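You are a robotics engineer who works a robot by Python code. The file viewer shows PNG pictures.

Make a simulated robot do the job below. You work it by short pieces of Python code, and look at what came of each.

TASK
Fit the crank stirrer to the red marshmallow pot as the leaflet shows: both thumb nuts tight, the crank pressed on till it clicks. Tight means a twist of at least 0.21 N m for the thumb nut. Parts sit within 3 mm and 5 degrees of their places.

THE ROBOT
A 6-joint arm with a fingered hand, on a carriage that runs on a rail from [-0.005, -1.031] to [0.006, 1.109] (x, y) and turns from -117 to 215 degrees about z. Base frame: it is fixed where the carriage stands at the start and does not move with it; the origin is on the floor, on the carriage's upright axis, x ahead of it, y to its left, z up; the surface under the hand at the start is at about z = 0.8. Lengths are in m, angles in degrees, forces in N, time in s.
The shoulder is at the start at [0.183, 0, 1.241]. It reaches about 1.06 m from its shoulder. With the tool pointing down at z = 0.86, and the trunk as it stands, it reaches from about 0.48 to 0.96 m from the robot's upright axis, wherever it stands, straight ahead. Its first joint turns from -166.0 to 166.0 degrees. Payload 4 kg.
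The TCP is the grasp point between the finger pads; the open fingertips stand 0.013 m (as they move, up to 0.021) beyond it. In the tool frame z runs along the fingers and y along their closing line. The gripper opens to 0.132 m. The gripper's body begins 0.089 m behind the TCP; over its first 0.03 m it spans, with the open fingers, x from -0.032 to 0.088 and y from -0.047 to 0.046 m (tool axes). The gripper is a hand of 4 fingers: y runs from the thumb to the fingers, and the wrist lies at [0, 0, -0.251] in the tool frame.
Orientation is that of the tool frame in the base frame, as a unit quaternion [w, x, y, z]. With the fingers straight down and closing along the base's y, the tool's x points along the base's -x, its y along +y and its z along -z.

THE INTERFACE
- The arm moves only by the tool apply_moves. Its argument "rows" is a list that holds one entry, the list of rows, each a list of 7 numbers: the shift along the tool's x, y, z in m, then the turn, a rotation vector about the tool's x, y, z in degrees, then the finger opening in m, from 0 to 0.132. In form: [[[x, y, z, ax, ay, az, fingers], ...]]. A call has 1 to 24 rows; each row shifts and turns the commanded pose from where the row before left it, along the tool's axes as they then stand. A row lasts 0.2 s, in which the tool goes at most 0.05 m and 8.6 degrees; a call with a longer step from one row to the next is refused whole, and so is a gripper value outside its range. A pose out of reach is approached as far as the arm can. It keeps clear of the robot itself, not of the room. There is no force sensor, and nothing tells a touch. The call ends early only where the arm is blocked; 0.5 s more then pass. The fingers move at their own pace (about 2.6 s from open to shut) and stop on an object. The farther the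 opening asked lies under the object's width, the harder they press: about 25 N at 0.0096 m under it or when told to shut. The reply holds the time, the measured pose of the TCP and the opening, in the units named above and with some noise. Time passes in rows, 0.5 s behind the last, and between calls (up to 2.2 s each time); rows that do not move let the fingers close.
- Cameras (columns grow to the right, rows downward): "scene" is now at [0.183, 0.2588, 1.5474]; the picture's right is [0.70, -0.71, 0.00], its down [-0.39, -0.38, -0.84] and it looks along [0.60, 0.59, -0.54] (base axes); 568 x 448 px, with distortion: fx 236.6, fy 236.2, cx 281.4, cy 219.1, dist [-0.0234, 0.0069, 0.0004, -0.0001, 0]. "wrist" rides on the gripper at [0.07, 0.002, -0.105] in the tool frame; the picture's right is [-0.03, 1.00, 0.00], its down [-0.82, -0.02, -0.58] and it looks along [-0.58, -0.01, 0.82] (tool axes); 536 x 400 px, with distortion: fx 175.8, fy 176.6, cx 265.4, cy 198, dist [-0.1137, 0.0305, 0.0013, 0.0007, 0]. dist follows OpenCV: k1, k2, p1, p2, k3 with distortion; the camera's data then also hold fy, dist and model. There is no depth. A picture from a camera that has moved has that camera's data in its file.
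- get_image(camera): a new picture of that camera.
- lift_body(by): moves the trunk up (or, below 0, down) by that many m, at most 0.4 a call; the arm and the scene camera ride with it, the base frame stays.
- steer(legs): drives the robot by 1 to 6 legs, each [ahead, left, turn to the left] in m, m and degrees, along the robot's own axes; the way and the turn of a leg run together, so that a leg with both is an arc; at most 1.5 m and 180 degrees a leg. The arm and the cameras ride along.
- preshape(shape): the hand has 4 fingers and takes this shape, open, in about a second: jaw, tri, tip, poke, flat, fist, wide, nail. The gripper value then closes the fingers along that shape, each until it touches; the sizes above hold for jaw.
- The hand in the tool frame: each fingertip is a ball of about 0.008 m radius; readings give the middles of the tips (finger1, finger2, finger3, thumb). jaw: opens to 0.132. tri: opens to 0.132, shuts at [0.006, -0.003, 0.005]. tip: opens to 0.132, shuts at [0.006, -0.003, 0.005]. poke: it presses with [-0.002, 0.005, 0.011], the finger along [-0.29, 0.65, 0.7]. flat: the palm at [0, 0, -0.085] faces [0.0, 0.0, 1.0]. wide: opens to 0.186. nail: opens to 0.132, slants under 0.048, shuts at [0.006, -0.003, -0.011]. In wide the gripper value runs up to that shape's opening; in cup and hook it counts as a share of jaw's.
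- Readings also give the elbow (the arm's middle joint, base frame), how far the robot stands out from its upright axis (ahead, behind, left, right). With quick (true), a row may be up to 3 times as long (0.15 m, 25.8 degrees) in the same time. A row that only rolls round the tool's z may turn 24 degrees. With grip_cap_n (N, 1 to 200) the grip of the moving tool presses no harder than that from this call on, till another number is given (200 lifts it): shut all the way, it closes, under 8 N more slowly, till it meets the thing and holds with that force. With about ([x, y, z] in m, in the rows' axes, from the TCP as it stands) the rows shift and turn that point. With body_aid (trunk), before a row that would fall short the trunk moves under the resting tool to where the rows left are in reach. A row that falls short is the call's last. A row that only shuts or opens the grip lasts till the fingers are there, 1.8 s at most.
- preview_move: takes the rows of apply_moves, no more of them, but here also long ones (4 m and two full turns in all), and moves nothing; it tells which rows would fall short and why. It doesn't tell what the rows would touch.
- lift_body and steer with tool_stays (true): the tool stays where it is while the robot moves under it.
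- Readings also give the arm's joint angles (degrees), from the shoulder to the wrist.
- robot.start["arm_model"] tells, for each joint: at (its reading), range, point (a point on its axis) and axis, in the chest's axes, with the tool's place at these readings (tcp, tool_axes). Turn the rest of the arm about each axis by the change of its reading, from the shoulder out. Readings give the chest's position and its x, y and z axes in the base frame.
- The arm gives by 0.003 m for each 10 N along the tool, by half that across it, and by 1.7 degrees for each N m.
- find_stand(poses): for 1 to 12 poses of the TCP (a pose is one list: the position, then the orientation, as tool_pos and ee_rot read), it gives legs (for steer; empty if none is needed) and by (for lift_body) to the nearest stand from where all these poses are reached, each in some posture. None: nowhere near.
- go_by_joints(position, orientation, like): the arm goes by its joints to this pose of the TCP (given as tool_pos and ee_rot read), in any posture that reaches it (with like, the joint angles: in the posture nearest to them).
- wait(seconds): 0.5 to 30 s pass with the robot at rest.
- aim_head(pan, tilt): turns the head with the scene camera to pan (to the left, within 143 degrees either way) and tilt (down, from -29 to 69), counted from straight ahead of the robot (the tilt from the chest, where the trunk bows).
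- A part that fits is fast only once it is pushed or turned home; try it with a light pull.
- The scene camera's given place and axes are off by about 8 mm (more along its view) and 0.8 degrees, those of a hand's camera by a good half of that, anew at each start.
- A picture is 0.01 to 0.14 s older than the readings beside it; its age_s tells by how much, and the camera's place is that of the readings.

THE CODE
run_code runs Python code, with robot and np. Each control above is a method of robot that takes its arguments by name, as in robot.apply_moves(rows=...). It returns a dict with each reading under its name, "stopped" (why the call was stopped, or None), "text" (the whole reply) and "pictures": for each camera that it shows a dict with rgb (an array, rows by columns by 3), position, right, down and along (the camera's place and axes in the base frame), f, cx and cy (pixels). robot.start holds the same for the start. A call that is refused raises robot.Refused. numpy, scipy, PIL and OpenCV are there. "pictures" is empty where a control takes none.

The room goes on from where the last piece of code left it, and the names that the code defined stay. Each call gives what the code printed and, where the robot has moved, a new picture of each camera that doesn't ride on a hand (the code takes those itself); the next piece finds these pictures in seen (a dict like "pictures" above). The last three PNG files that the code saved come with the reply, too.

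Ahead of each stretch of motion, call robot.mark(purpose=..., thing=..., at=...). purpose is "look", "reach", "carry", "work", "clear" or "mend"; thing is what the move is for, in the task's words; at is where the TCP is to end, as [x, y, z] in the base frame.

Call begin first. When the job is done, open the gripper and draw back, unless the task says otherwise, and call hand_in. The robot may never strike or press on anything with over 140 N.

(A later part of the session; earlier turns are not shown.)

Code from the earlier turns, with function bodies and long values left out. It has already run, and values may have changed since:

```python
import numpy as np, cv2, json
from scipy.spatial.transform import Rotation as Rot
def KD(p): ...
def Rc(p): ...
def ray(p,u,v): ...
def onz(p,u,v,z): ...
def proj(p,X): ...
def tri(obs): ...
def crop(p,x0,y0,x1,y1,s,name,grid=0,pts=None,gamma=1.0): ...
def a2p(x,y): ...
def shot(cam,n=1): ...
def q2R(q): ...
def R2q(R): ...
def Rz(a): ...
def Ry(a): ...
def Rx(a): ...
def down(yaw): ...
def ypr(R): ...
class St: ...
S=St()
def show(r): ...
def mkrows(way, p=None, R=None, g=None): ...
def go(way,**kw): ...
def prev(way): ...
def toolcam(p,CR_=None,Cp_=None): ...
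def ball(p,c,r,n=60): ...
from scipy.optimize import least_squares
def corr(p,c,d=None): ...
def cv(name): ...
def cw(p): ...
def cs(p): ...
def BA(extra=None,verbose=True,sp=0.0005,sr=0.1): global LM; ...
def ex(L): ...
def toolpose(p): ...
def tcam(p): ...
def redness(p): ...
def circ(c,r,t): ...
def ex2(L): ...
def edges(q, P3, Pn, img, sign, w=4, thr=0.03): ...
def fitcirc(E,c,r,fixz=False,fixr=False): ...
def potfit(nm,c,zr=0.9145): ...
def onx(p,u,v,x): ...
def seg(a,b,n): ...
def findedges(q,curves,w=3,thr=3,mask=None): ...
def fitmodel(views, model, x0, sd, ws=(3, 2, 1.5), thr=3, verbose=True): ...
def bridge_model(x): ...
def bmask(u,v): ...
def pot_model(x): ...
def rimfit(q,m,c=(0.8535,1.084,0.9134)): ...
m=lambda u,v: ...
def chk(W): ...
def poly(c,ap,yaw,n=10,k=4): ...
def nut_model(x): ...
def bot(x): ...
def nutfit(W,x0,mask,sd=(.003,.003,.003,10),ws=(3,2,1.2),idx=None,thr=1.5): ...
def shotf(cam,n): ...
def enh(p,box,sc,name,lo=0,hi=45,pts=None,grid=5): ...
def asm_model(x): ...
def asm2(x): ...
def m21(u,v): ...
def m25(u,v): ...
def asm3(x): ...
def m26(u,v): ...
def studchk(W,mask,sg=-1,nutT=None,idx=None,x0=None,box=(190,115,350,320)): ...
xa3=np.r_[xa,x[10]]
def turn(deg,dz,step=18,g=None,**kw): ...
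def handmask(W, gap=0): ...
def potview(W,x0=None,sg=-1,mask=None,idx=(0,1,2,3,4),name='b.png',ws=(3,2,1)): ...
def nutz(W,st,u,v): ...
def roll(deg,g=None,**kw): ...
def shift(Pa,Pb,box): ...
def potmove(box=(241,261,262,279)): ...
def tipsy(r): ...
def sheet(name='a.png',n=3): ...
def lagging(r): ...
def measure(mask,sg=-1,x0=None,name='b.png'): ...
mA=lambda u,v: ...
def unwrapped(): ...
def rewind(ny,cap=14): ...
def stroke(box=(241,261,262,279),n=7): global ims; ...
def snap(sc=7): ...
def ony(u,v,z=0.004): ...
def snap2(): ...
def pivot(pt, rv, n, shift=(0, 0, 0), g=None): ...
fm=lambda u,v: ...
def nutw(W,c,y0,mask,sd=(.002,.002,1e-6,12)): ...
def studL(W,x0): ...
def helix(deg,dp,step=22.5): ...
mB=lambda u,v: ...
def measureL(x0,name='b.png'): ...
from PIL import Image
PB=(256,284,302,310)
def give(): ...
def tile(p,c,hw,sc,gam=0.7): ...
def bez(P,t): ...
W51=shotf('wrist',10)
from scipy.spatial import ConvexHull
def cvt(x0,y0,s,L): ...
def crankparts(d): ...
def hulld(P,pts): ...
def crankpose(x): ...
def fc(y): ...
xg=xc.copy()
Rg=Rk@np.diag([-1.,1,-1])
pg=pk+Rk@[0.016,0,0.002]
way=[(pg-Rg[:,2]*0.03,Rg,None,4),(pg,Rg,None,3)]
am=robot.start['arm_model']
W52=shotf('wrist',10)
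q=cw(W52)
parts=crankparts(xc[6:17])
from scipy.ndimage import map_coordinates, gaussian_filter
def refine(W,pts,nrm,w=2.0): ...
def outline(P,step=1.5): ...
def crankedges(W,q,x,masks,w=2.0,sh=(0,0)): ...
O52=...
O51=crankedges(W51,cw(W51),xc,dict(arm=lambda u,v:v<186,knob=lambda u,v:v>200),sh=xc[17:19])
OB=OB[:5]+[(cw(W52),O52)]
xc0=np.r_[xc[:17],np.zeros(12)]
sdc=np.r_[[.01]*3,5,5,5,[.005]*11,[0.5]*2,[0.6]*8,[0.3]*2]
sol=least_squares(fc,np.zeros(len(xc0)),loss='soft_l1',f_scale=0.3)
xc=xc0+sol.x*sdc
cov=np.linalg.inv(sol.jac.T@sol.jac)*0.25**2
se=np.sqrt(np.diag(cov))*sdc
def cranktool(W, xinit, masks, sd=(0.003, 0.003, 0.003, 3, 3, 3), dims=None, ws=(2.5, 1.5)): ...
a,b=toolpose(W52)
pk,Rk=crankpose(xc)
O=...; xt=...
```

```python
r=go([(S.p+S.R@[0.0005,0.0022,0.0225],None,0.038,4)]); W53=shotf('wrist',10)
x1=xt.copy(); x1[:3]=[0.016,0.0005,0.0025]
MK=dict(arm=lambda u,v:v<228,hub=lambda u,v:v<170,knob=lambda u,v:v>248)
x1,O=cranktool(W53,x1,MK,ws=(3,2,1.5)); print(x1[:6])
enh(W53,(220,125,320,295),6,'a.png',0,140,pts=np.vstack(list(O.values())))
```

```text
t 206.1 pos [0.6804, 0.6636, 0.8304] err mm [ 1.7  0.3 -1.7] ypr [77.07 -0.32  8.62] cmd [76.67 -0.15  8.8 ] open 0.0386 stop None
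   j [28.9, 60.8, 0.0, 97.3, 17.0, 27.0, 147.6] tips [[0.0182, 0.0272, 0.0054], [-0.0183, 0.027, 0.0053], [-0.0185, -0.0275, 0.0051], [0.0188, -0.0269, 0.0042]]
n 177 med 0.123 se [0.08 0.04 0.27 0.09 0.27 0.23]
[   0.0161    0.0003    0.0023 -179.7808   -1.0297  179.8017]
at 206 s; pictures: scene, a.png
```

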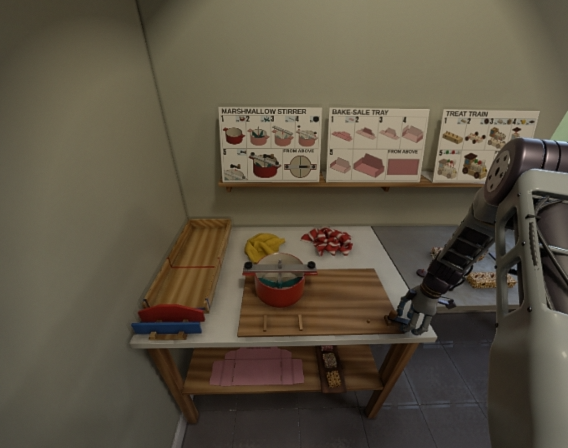

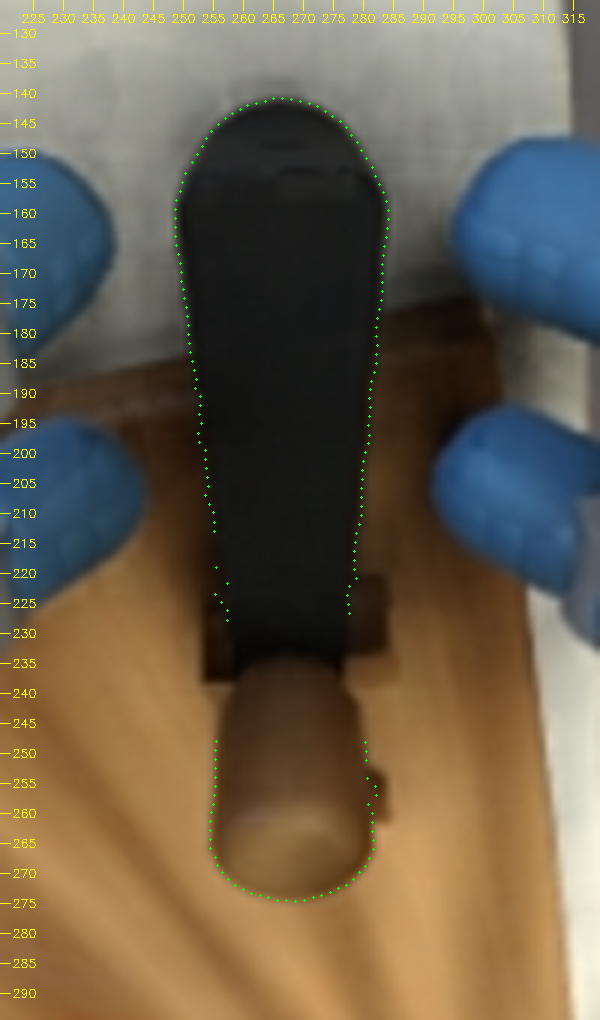

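```python
r=go([(None,None,0.0,1)],grip_cap_n=16); W54=shotf('wrist',10)
MK2=dict(arm=lambda u,v:(183<v<192) or (v<152),hub=lambda u,v:v<150,knob=lambda u,v:v>248)
x2,O=cranktool(W54,x1,MK2,ws=(2,1.5)); print(x2[:6])
enh(W54,(220,125,320,295),6,'a.png',0,140,pts=np.vstack(list(O.values())))
```

```text
t 207.4 pos [0.6802, 0.6637, 0.8301] err mm [ 1.5  0.4 -2. ] ypr [77.07 -0.32  8.62] cmd [76.67 -0.15  8.8 ] open 0.0168 stop None
   j [28.9, 60.8, 0.0, 97.4, 17.0, 26.9, 147.6] tips [[0.0189, 0.0167, 0.0057], [-0.0179, 0.0151, 0.0052], [-0.018, -0.016, 0.0047], [0.0186, -0.0169, 0.0051]]
n 86 med 0.099 se [0.08 0.11 0.58 0.2  0.55 0.39]
[   0.0162    0.0007    0.0024 -179.5685   -0.9449  179.8826]
at 207 s; pictures: scene, a.png
```

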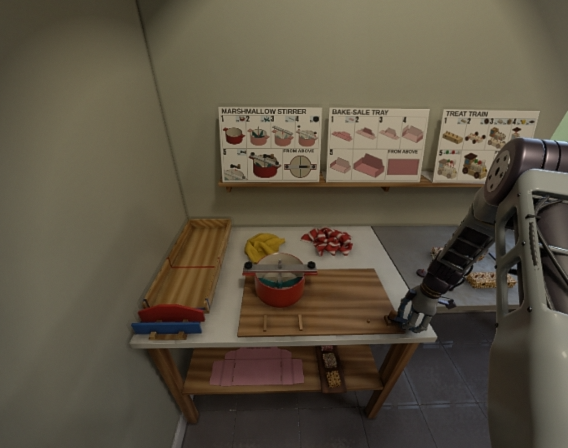

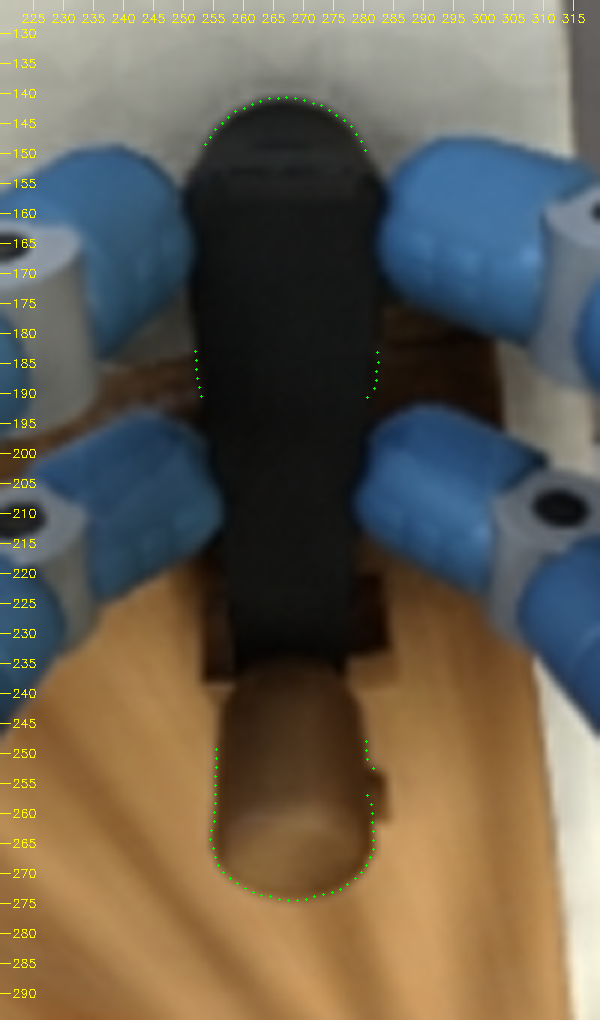

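```python
robot.mark(purpose='carry',thing='crank',at=[0.851,1.0753,0.972])
p0=S.p.copy(); R0=S.R.copy(); y0=-283.33; y1=-90.7
tilt0=Rot.from_matrix(R0@down(y0).T).as_rotvec()
pe=np.array([0.851,1.047,1.008])
way=[(p0+[0,0,0.008],None,None,1),(p0+[0,0,0.022],None,None,1),(p0+[0,0,0.042],None,None,1)]
N=24
CP=[p0+[0,0,0.042],p0+[0.01,0.02,0.24],pe+[-0.05,-0.16,0.05],pe]
for i in range(1,N+1):
    t=i/N; tt_=t
    Rw=Rot.from_rotvec(tilt0*max(0,1-t*2)).as_matrix()@down(y0+(y1-y0)*t)
    way.append((bez(CP,t),Rw,None,1))
rows,_,_,_=mkrows(way); print(np.max([np.linalg.norm(r_[:3]) for r_ in rows]),np.max([np.linalg.norm(r_[3:6]) for r_ in rows]))
print([np.round(w_[0],3).tolist() for w_ in way[3::3]])
r=go(way[:3]); W55=shotf('wrist',6)
x3,O=cranktool(W55,x2,MK2,ws=(2,1.5)); print(x3[:6])
if np.abs(x3[:3]-x2[:3]).max()<0.002 and r['opening']>0.014:
    r=go(way[3:]); W56=shotf('wrist',12); P56=shot('scene',6)
    Image.fromarray(W56['rgb']).resize((1072,800),Image.LANCZOS).save('a.png')
else: Image.fromarray(W55['rgb']).resize((1072,800),Image.LANCZOS).save('a.png')
```

```text
0.02397253986291326 8.060823076946185
[[0.68, 0.667, 0.898], [0.691, 0.688, 0.956], [0.709, 0.722, 0.998], [0.733, 0.768, 1.024], [0.759, 0.821, 1.037], [0.786, 0.881, 1.039], [0.813, 0.943, 1.033], [0.837, 1.006, 1.02]]
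t 208.5 pos [0.6819, 0.6618, 0.8701] err mm [ 3.2 -1.5 -4. ] ypr [77.07 -0.32  8.62] cmd [76.67 -0.15  8.8 ] open 0.0174 stop None
   j [29.0, 56.1, 0.0, 99.3, 15.5, 29.6, 149.2] tips [[0.0189, 0.0167, 0.0057], [-0.0179, 0.0151, 0.0052], [-0.0182, -0.0152, 0.0053], [0.0191, -0.0153, 0.005]]
n 89 med 0.105 se [0.08 0.1  0.58 0.18 0.56 0.35]
[   0.0162    0.0013    0.002  -179.0778   -0.1365  178.7336]
t 213.7 pos [0.8508, 1.0482, 1.0064] err mm [-0.2  1.2 -1.6] ypr [-90.49   0.16  -0.32] cmd [-90.7   0.   -0. ] open 0.0175 stop None
   j [-13.0, 52.9, 0.0, 76.5, -0.3, 50.8, 12.7] tips [[0.0189, 0.0167, 0.0057], [-0.0179, 0.0151, 0.0052], [-0.0182, -0.0152, 0.0053], [0.0191, -0.0153, 0.005]]
at 214 s; pictures: scene, a.png
```

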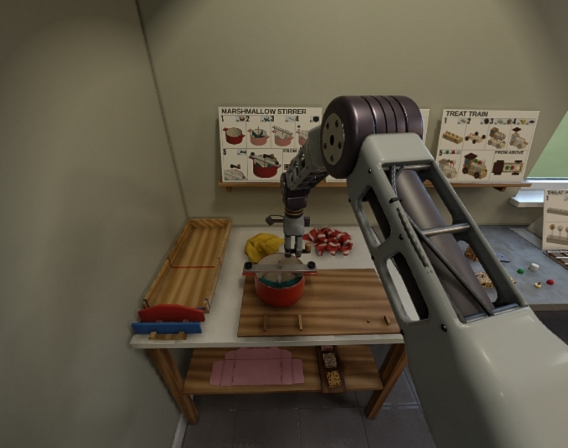

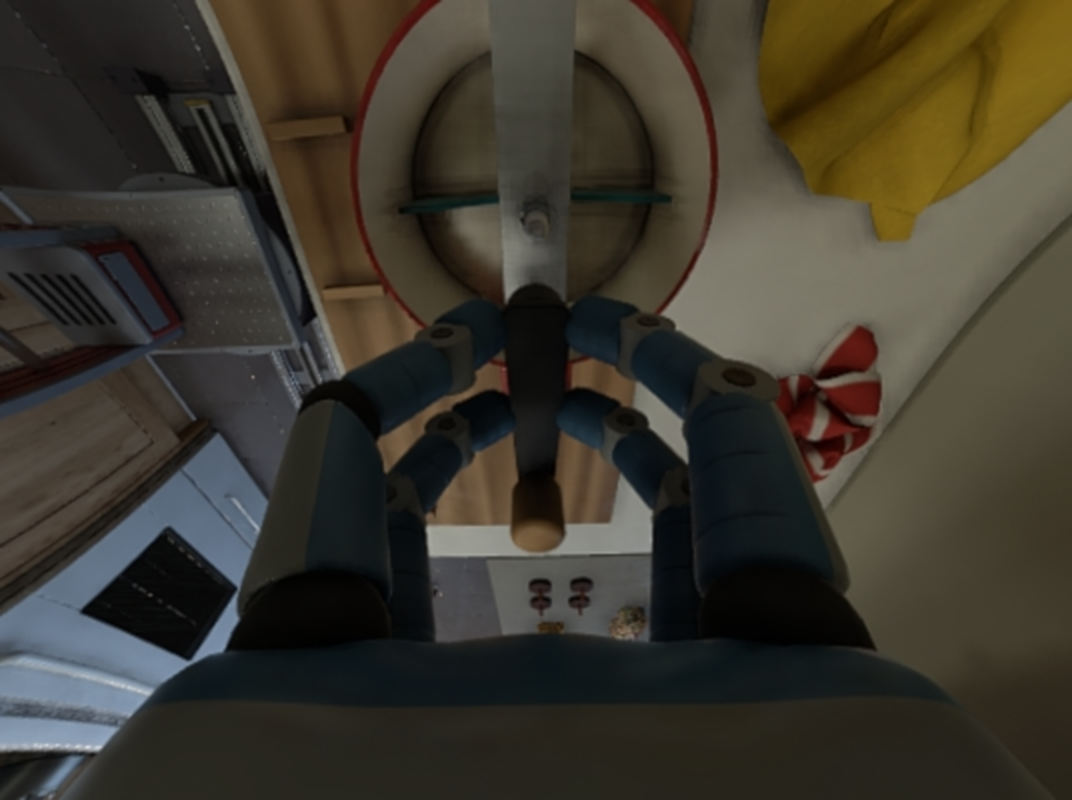

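```python
W56=shotf('wrist',30)
enh(W56,(240,80,295,160),13,'a.png',0,130)
x4,O=cranktool(W56,x3,MK2,ws=(2,1.5)); print(x4[:6])
enh(W56,(220,125,320,295),6,'b.png',0,110,pts=np.vstack(list(O.values())))
print(xa3)
crop(shotf('scene',12),235,225,330,295,11,'c.png',grid=5,gamma=0.7)
```

```text
n 85 med 0.084 se [0.08 0.09 0.5  0.16 0.5  0.33]
[   0.0163    0.0012    0.0023 -179.0018    0.2873  179.1764]
[0.8525 1.0833 0.9134 0.0398 0.1332 0.0118 0.1349 0.115  0.023  0.0902 0.0071]
at 214 s; pictures: a.png, b.png, c.png
```

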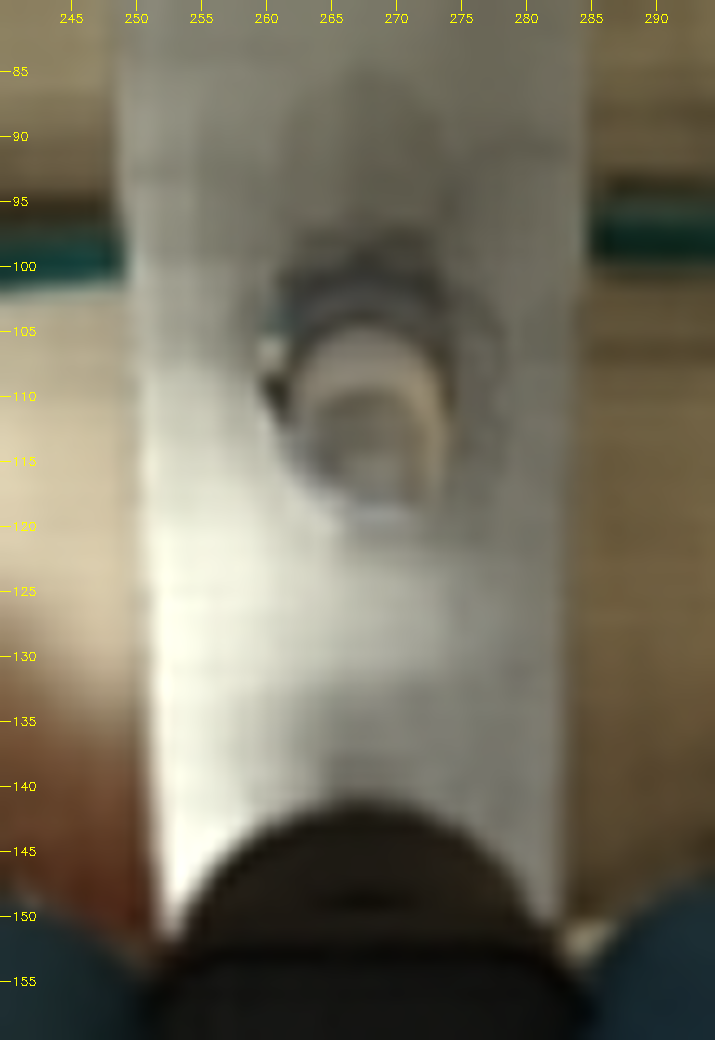

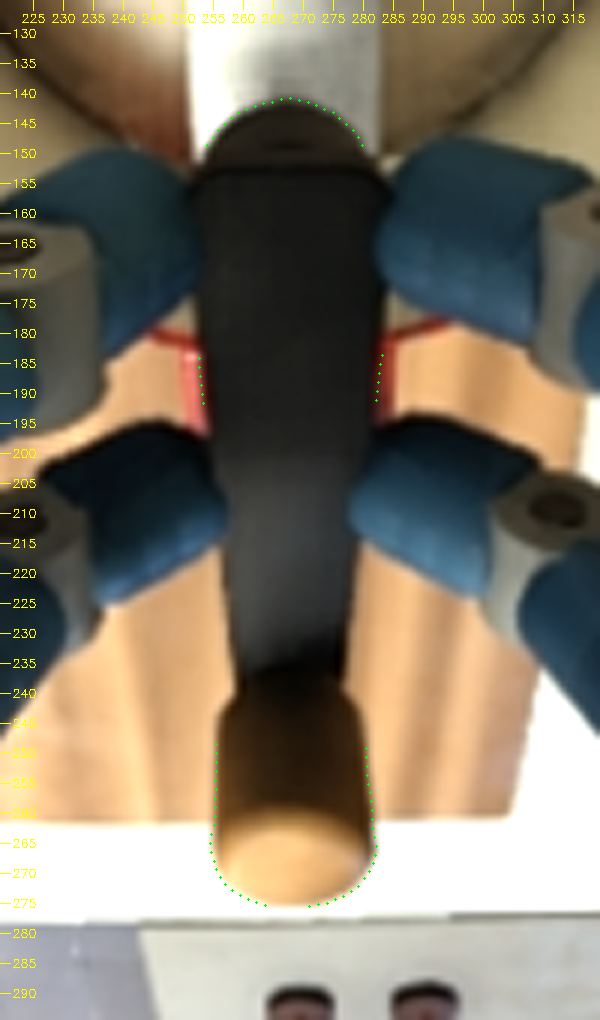

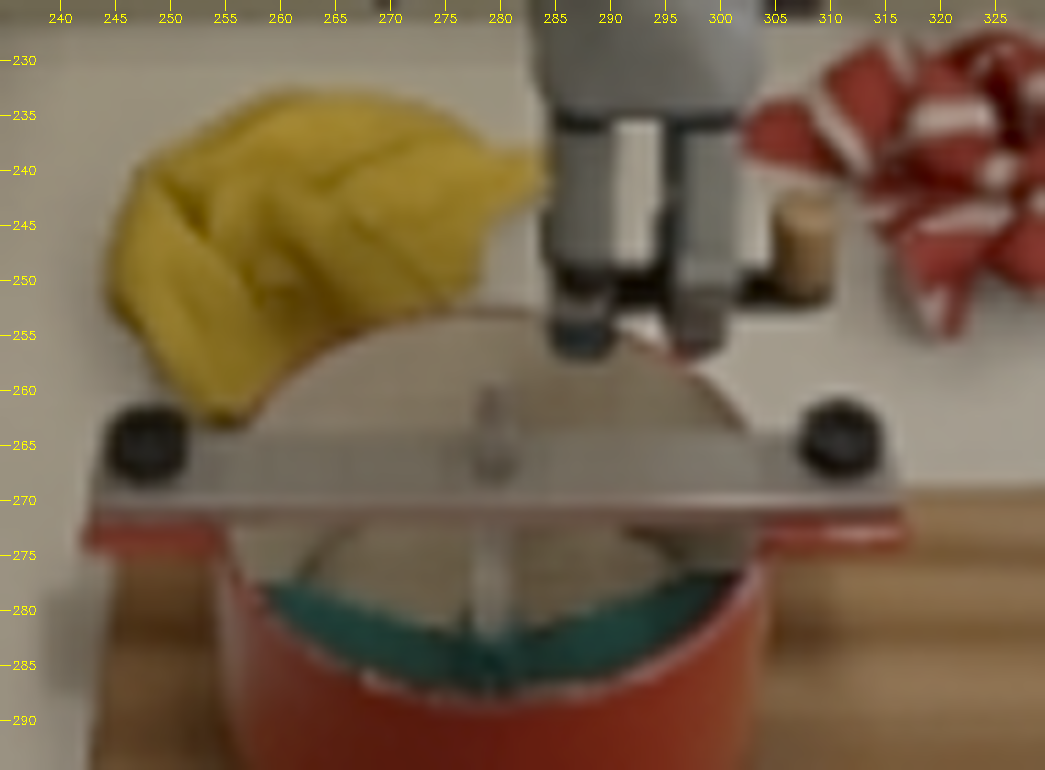

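```python
q=cw(W56); a,b=toolpose(W56)
mR=lambda u,v: v<148 and v>3 and not (240<u<293)
c,md,n=rimfit(q,mR,(0.851,1.0915,0.9134)); print('rim',c,md,n)
pin=onz(q,267.8,113.7,c[2]+0.0471); print('pin',pin,'rel rim centre',(pin-c)*1e3)
pint=b.T@(pin-a); print('pin in tool',pint*1e3)
ph,Rh=crankpose(x4); hb=ph+Rh@[0,0,-(xc[12]+xc[14])]; print('hub bottom in tool',hb*1e3, 'axis',Rh[:,2], 'world axis',b@Rh[:,2])
print('crank arm azimuth',np.degrees(np.arctan2(*(b@Rh[:,0])[[1,0]])))
# bridge edges -> yaw
L=[];g=W56['f32']
for u0,u1 in [(247.5,251.5),(286,282.5)]:
    vs=np.arange(10,140,4.); e=refine(W56,np.c_[np.interp(vs,[10,80,140],[u0-2.3 if u0<260 else u0+1.2,u0+1 if u0<260 else u0-1,u1]),vs],np.tile([1.,0],(len(vs),1)),2.5); e=e[~np.isnan(e[:,0])]
    P=np.array([onz(q,u,v,c[2]+0.0106) for u,v in e]); k=np.polyfit(P[:,1],P[:,0],1); rs=P[:,0]-np.polyval(k,P[:,1]); ok=abs(rs)<0.0006; k=np.polyfit(P[ok,1],P[ok,0],1)
    print('edge yaw',-np.degrees(np.arctan(k[0])),'x at centre',np.polyval(k,c[1]),ok.sum())
T=np.linspace(0,2*np.pi,24,endpoint=False)
enh(W56,(240,80,295,160),13,'a.png',0,130,pts=proj(q,np.vstack([circ(pin,0.0037,T),circ(pin-[0,0,0.0175],0.006,T),circ(pin-[0,0,0.0365],0.006,T)])))
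print(a,ypr(b),S.p)
```

```text
rim [0.8514 1.0899 0.9151] 0.06915252869706123 122
pin [0.8519 1.0905 0.9622] rel rim centre [ 0.5214  0.5241 47.1   ]
pin in tool [43.7107  2.1191 44.6577]
hub bottom in tool [16.2268  0.9024 25.8497] axis [ 0.0048  0.0145 -0.9999] world axis [0.0145 0.0082 0.9999]
crank arm azimuth -91.513955172572
edge yaw -0.5774286499174981 x at centre 0.8348858325361755 31
edge yaw -1.2310042808388624 x at centre 0.8679029078726396 32
[0.8494 1.0469 1.0071] [-90.5157   0.0019  -0.2055] [0.851 1.047 1.008]
at 214 s; pictures: a.png
```

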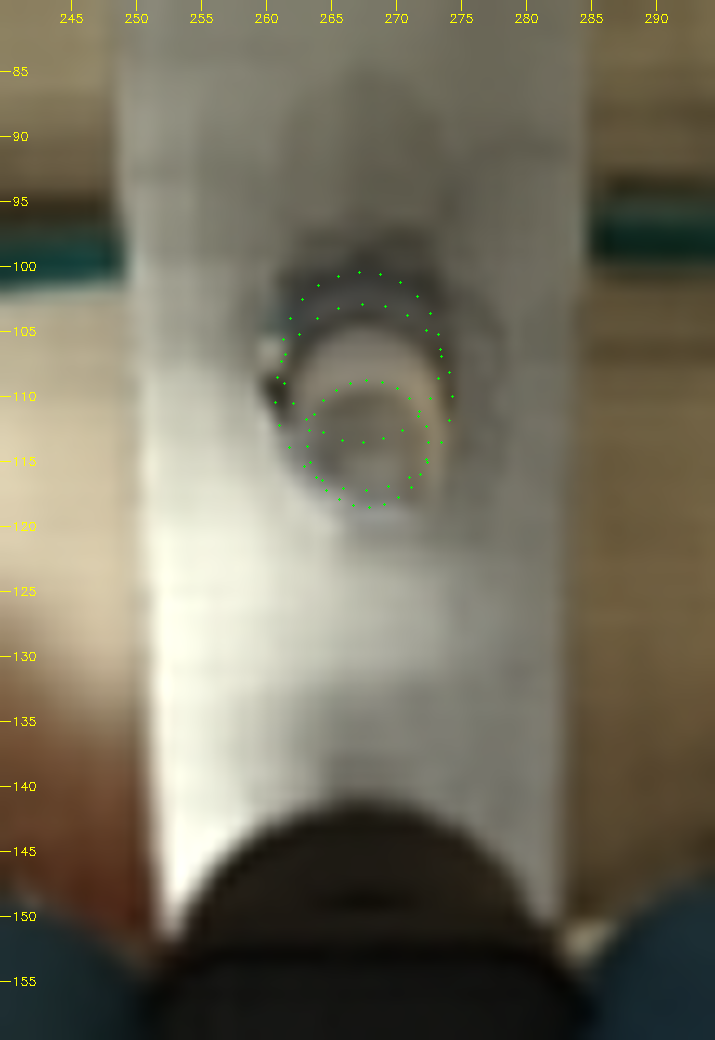

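```python
pinrel=pin-c
Rn=Ry(-0.6)@Rx(0.3)@Rz(1.0)@S.R
# desired tool position (measured frame) -> same shift on the command
bn=Ry(-0.6)@Rx(0.3)@Rz(1.0)@b
an=pin+[0,0,0.005]-bn@hb
pn=S.p+(an-a); print(pn)
r=go([(S.p+(an-a)*[0.7,0.7,0.45],Rn,None,2),(pn,Rn,None,2)]); W57=shotf('wrist',20)
def relpin(W,xk,c0):
    q=cw(W); a,b=toolpose(W)
    c,md,n=rimfit(q,lambda u,v: 3<v<150 and not (240<u<293),c0)
    xk,O=cranktool(W,xk,MK2,ws=(2,1.5))
    ph,Rh=crankpose(xk); hb=ph+Rh@[0,0,-(xc[12]+xc[14])]
    d=(c+pinrel)-(a+b@hb)
    print('rim',c,round(md,3),n,'| crank in tool',(xk[:3]*1e3).round(1),xk[3:6].round(1)); print('pin - socket mouth (base, mm)',(d*1e3).round(1),'axis',(b@Rh[:,2]).round(3),'az',np.degrees(np.arctan2(*(b@Rh[:,0])[[1,0]])).round(1))
    return xk,c,d
x5,c5,d5=relpin(W57,x4,c)
Image.fromarray(W57['rgb']).resize((1072,800),Image.LANCZOS).save('a.png')
crop(shotf('scene',12),255,235,315,285,16,'c.png',grid=5,gamma=0.7)
```

```text
[0.8525 1.0743 0.994 ]
t 215.0 pos [0.8534, 1.0755, 0.9919] err mm [ 0.9  1.2 -2.1] ypr [-89.51  -0.73   0.25] cmd [-89.7  -0.6   0.3] open 0.0175 stop None
   j [-15.0, 54.6, 0.0, 75.5, 0.2, 49.1, 13.5] tips [[0.0189, 0.0167, 0.0057], [-0.0179, 0.0151, 0.0052], [-0.0182, -0.0152, 0.0053], [0.0191, -0.0153, 0.005]]
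n 88 med 0.101 se [0.11 0.1  0.58 0.17 0.57 0.35]
rim [0.8513 1.0887 0.9139] 0.064 109 | crank in tool [16.4  1.3  2.4] [-178.9    0.4  178.9]
pin - socket mouth (base, mm) [-0.8  0.3 -4.4] axis [0.006 0.004 1.   ] az -90.7
at 215 s; pictures: scene, a.png, c.png
```

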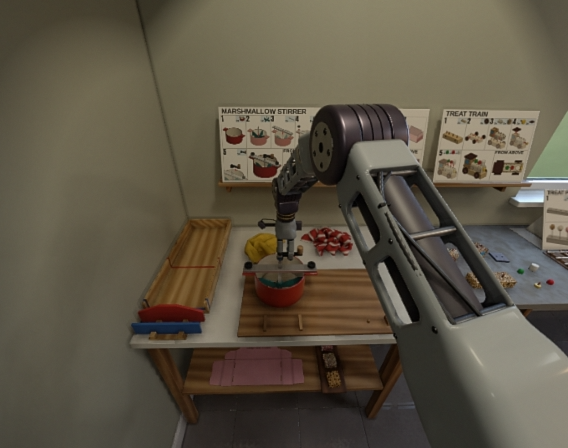

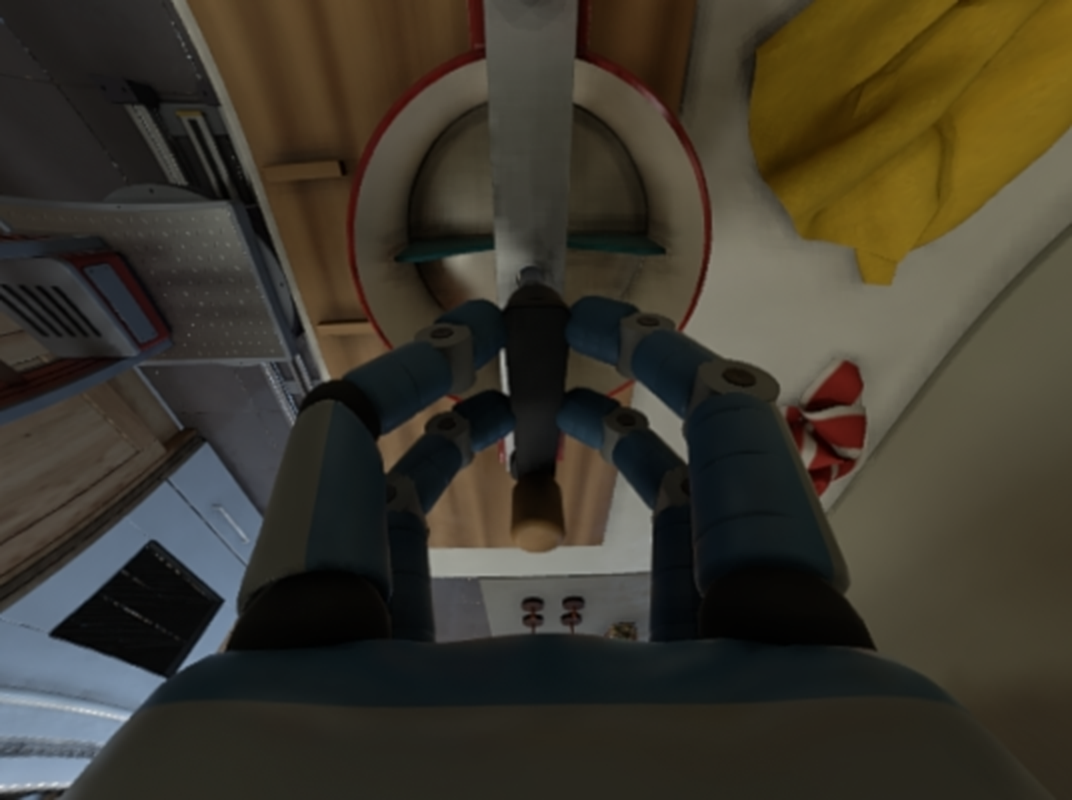

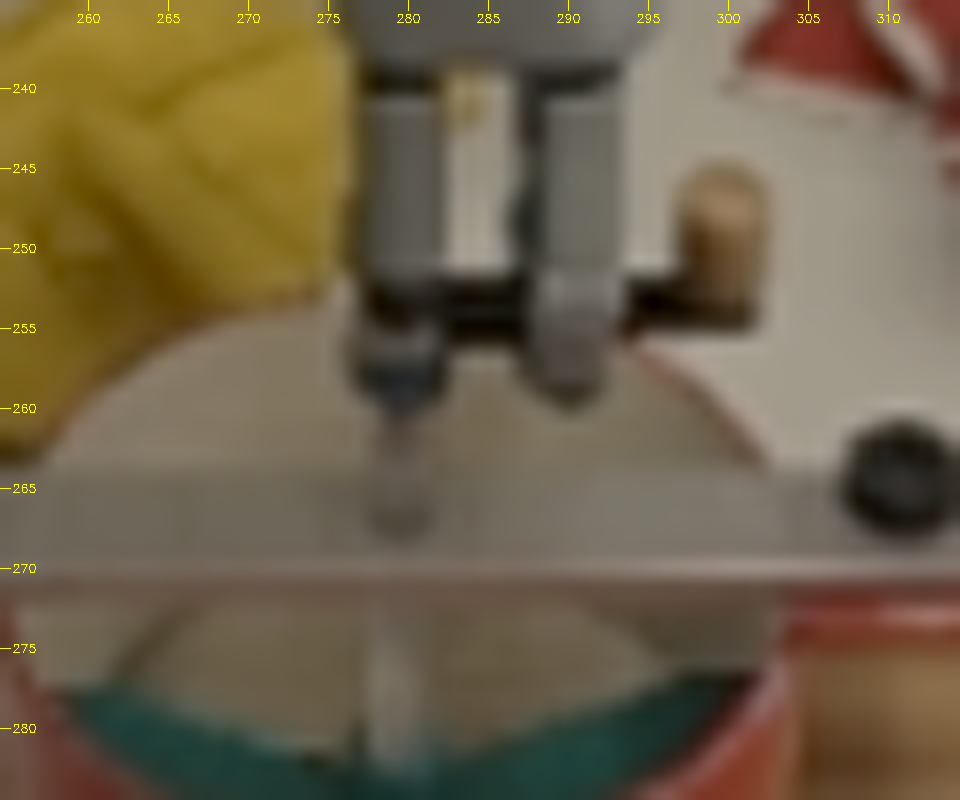

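```python
robot.mark(purpose='work',thing='crank',at=[0.8517,1.0745,0.968])
r=go([(S.p+[-0.0008,0.0002,-0.003],None,None,1),(S.p+[-0.0008,0.0002,-0.011],None,None,3)]); W58=shotf('wrist',20)
x6,c6,d6=relpin(W58,x5,c5); potmove(PB)
enh(W58,(220,105,320,285),6,'a.png',0,110)
```

```text
t 216.1 pos [0.8524, 1.0742, 0.98] err mm [ 0.7 -0.3 -3. ] ypr [-89.51  -0.81   0.33] cmd [-89.7  -0.6   0.3] open 0.0175 stop None
   j [-15.1, 55.3, 0.0, 75.9, 0.2, 48.0, 13.5] tips [[0.0189, 0.0167, 0.0057], [-0.0179, 0.0151, 0.0052], [-0.0182, -0.0152, 0.0053], [0.0191, -0.0153, 0.005]]
n 88 med 0.172 se [0.11 0.1  0.63 0.18 0.62 0.4 ]
rim [0.8511 1.0901 0.9151] 0.069 110 | crank in tool [16.6  1.3  1.9] [-179.     0.7  179.5]
pin - socket mouth (base, mm) [ 0.4 -0.2  5.5] axis [-0.006  0.007  1.   ] az -90.6
   pot shift px [-0.32  0.31] 0.849
at 216 s; pictures: scene, a.png
```

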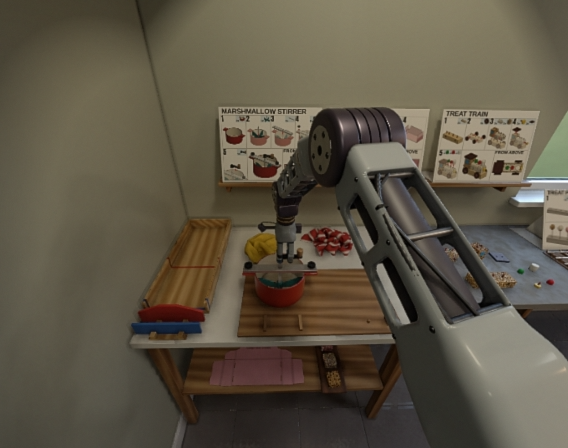

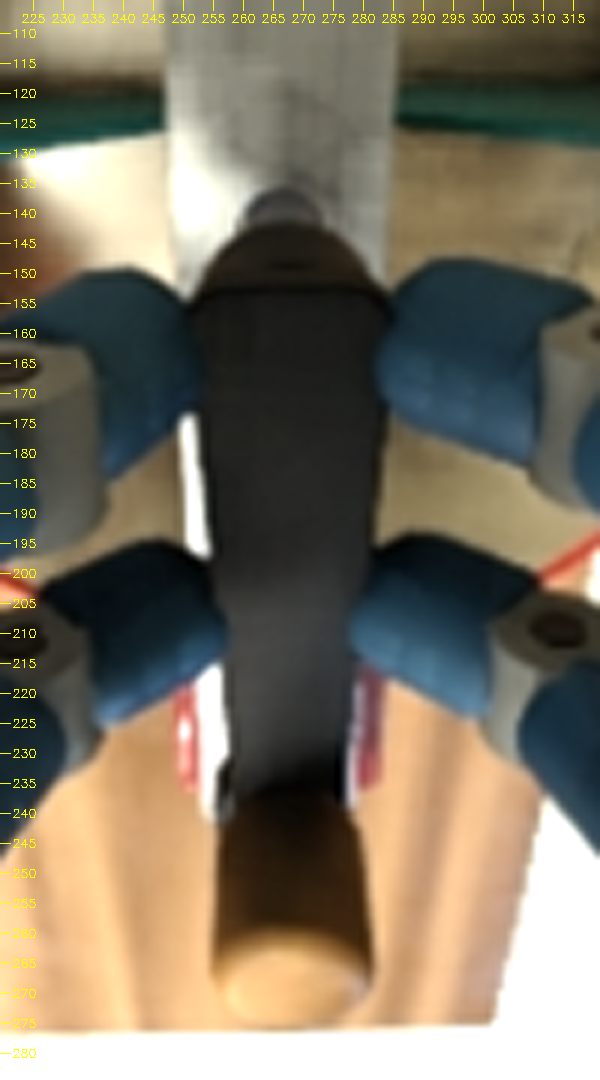

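```python
r=go([(S.p+[0.0,0.0,-0.009],None,None,4)],grip_cap_n=30); W59=shotf('wrist',20)
x7,c7,d7=relpin(W59,x6,c6)
enh(W59,(220,105,320,285),6,'a.png',0,110)
crop(shotf('scene',12),255,235,315,285,16,'c.png',grid=5,gamma=0.7)
```

```text
t 217.1 pos [0.8521, 1.0744, 0.9723] err mm [ 0.4 -0.1 -1.7] ypr [-89.51  -0.65   0.16] cmd [-89.7  -0.6   0.3] open 0.0171 stop None
   j [-15.1, 56.1, 0.0, 75.6, 0.2, 47.5, 13.5] tips [[0.0189, 0.0167, 0.0057], [-0.0178, 0.0143, 0.0036], [-0.0178, -0.0155, 0.004], [0.0191, -0.0153, 0.005]]
n 86 med 0.138 se [0.14 0.11 0.66 0.18 0.66 0.36]
rim [0.8527 1.09   0.9139] 0.068 109 | crank in tool [16.4  1.1  2. ] [-179.2    0.4  179.5]
pin - socket mouth (base, mm) [ 0.4 -0.  13.5] axis [-0.005  0.002  1.   ] az -90.4
at 217 s; pictures: scene, a.png, c.png
```

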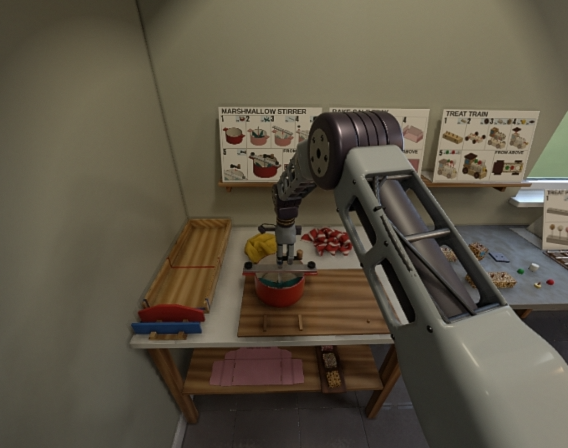

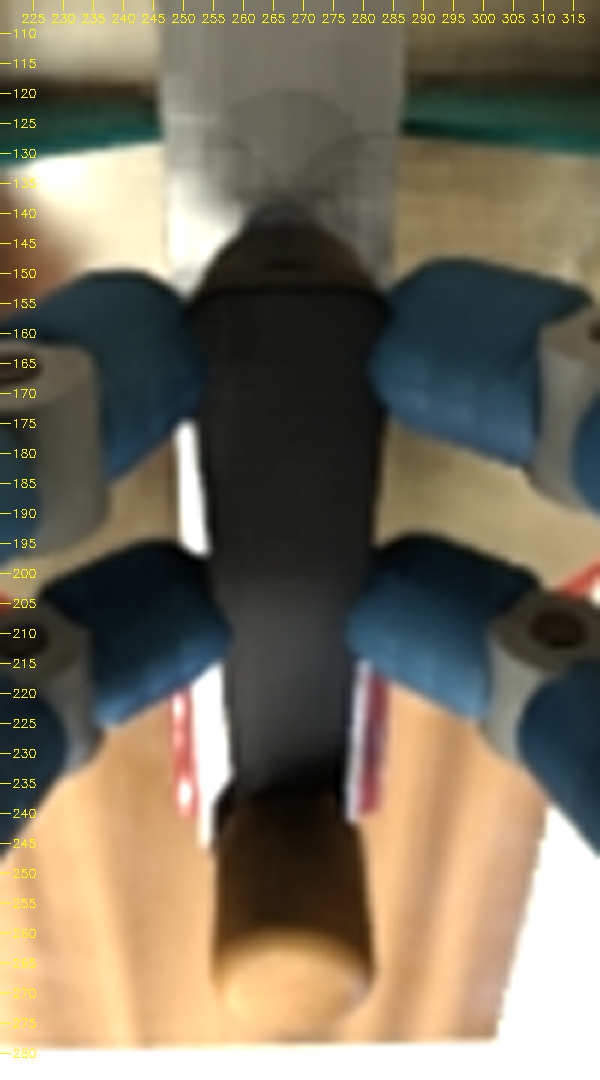

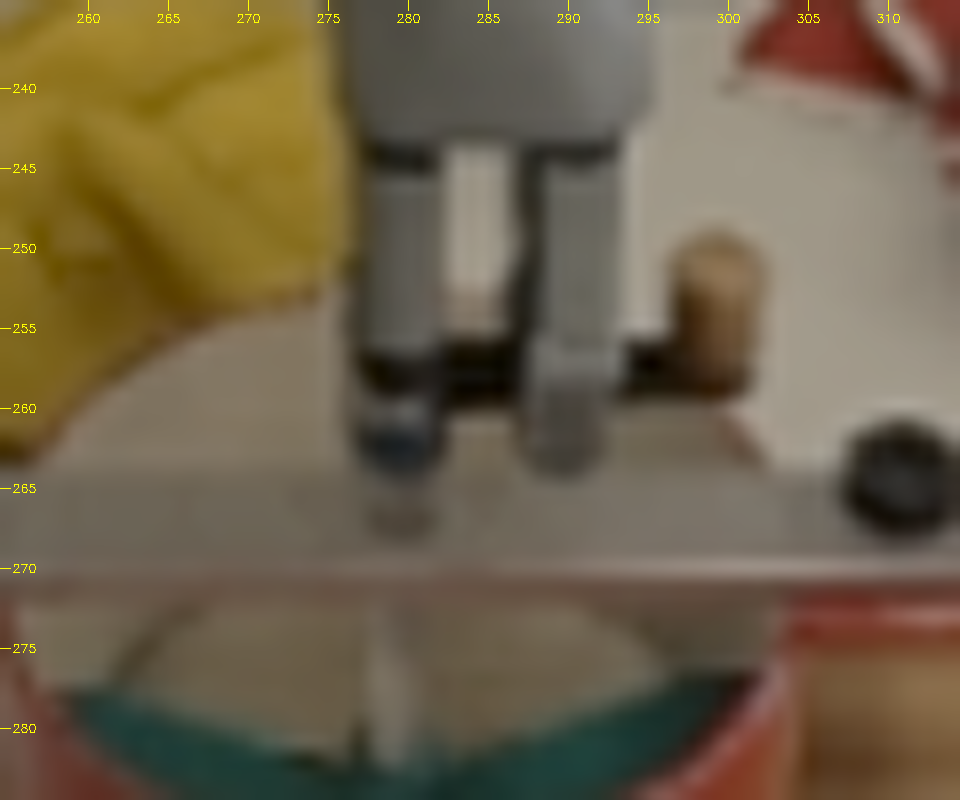

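```python
r=go([(S.p+[0.0,0.0,-0.008],None,None,4)]); W60=shotf('wrist',20)
x8,c8,d8=relpin(W60,x7,c7)
enh(W60,(220,105,320,285),6,'a.png',0,110)
```

```text
t 218.1 pos [0.8525, 1.0759, 0.9701] err mm [0.8 1.4 4.1] ypr [-89.51  -0.89   0.41] cmd [-89.7  -0.6   0.3] open 0.0177 stop None
   j [-15.0, 56.4, 0.0, 75.6, 0.3, 47.1, 13.4] tips [[0.0189, 0.0167, 0.0057], [-0.0178, 0.0143, 0.0036], [-0.0178, -0.0155, 0.004], [0.0191, -0.0153, 0.005]]
n 93 med 0.095 se [0.09 0.1  0.55 0.17 0.54 0.32]
rim [0.8519 1.0909 0.9139] 0.064 106 | crank in tool [16.4  1.3  1.9] [-178.9    0.9  178.2]
pin - socket mouth (base, mm) [ 0.6 -0.1 16.2] axis [0.016 0.008 1.   ] az -90.6
at 218 s; pictures: scene, a.png
```

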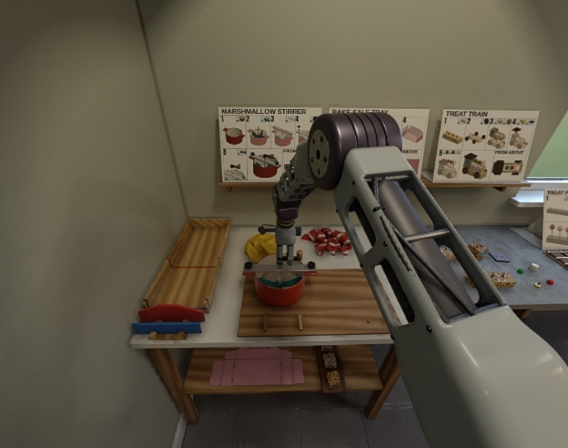

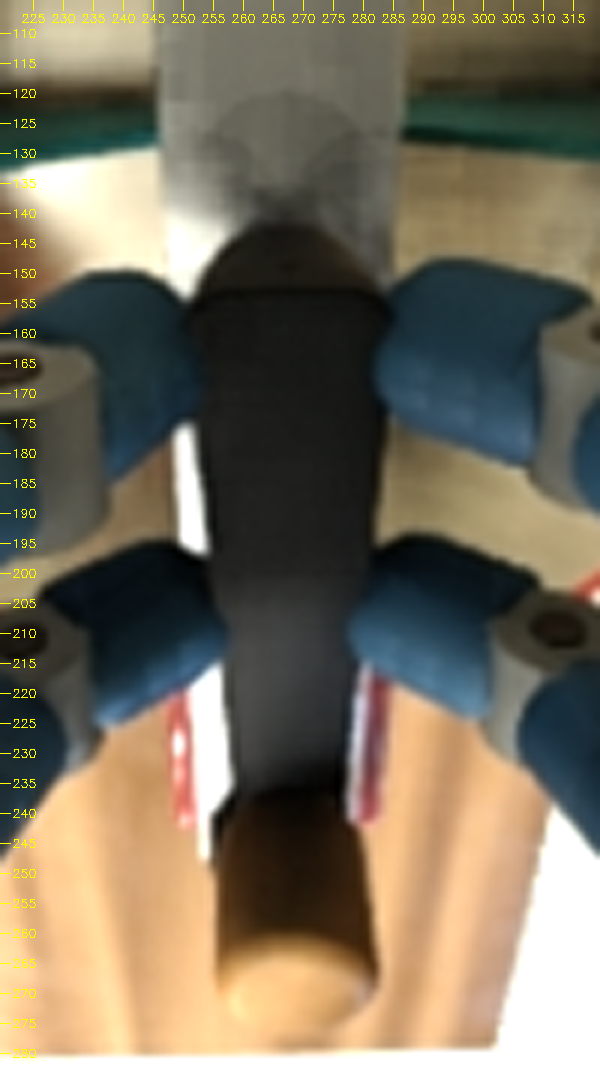

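```python
r=go([(S.p+[0.0,0.0,-0.005],None,None,3)]); W61=shotf('wrist',20)
x9,c9,d9=relpin(W61,x8,c8)
enh(W61,(220,105,320,285),6,'a.png',0,110)
```

```text
t 219.0 pos [0.8527, 1.0749, 0.9691] err mm [1.  0.4 8.1] ypr [-89.51  -0.89   0.57] cmd [-89.7  -0.6   0.3] open 0.0183 stop None
   j [-15.0, 56.5, 0.0, 75.5, 0.4, 46.9, 13.3] tips [[0.0181, 0.0168, 0.0049], [-0.0178, 0.0143, 0.0036], [-0.0178, -0.0155, 0.004], [0.0191, -0.0153, 0.005]]
n 85 med 0.099 se [0.09 0.09 0.56 0.16 0.55 0.32]
rim [0.8515 1.0903 0.9138] 0.047 105 | crank in tool [16.3  1.1  0.2] [-179.     0.1  178.2]
pin - socket mouth (base, mm) [ 0.6 -0.3 15.4] axis [ 0.015 -0.007  1.   ] az -90.5
at 219 s; pictures: scene, a.png
```

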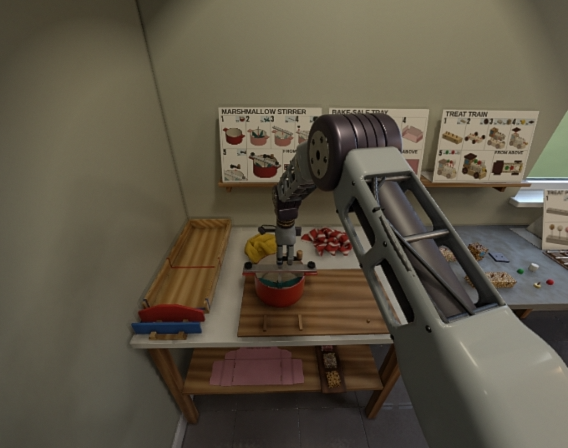

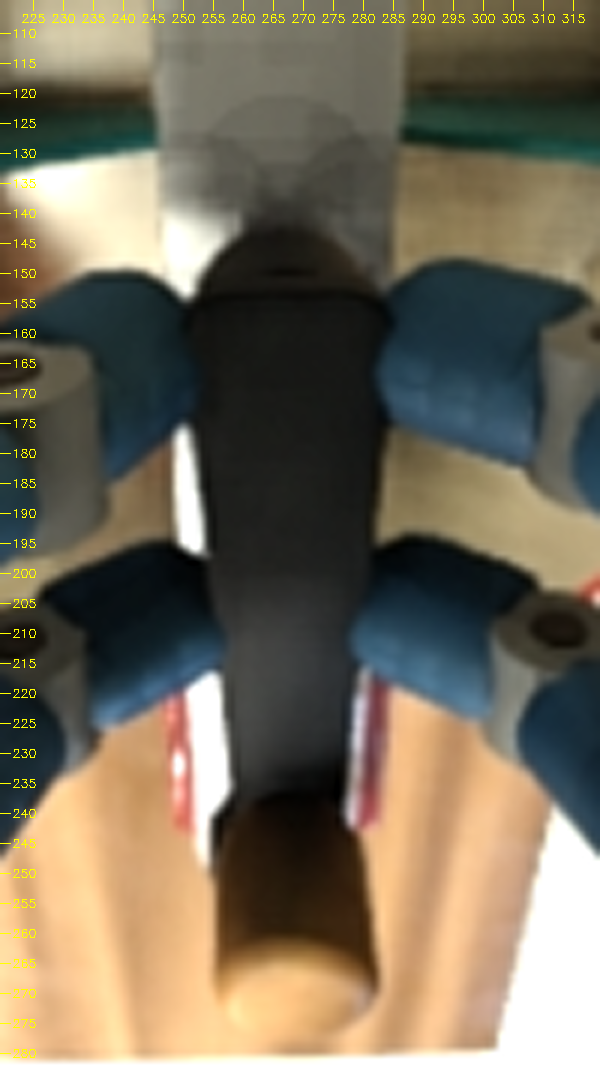

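```python
P61=shotf('scene',16); zpress=S.p.copy()
robot.mark(purpose='work',thing='crank (light pull to check the click)',at=[0.8517,1.0745,0.977])
r=go([(S.p+[0.0,0.0,0.0185],None,None,5)]); W62=shotf('wrist',20); P62=shotf('scene',16)
x10,c10,d10=relpin(W62,x9,c9)
def pair(A,B,box,sc,name,hi=130):
    x0,y0,x1,y1=box; L=[cv2.resize((np.clip(p['f32'][y0:y1,x0:x1]/hi,0,1)*255).astype(np.uint8),None,fx=sc,fy=sc,interpolation=cv2.INTER_CUBIC) for p in (A,B)]
    for im in L:
        for X in range(0,im.shape[1],10*sc): cv2.line(im,(X,0),(X,12),(255,255,0),1)
        for Y in range(0,im.shape[0],10*sc): cv2.line(im,(0,Y),(12,Y),(255,255,0),1)
    Image.fromarray(np.vstack(L)).save(name)
pair(W61,W62,(160,100,370,165),6,'a.png')
pair(P61,P62,(245,250,315,295),11,'b.png',170)
```

```text
t 220.5 pos [0.8508, 1.0755, 0.9754] err mm [-0.9  1.  -4.1] ypr [-89.51  -0.81   0.33] cmd [-89.7  -0.6   0.3] open 0.0182 stop None
   j [-15.1, 55.6, 0.0, 76.0, 0.2, 47.6, 13.5] tips [[0.0185, 0.0168, 0.0051], [-0.0178, 0.0143, 0.0036], [-0.0178, -0.0155, 0.004], [0.0191, -0.0153, 0.005]]
n 89 med 0.122 se [0.11 0.09 0.6  0.16 0.6  0.36]
rim [0.8523 1.0902 0.914 ] 0.072 109 | crank in tool [16.7  1.4  1.8] [-178.9    1.6  178.9]
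pin - socket mouth (base, mm) [1.3 0.4 9.7] axis [0.006 0.023 1.   ] az -90.7
at 220 s; pictures: scene, a.png, b.png
```

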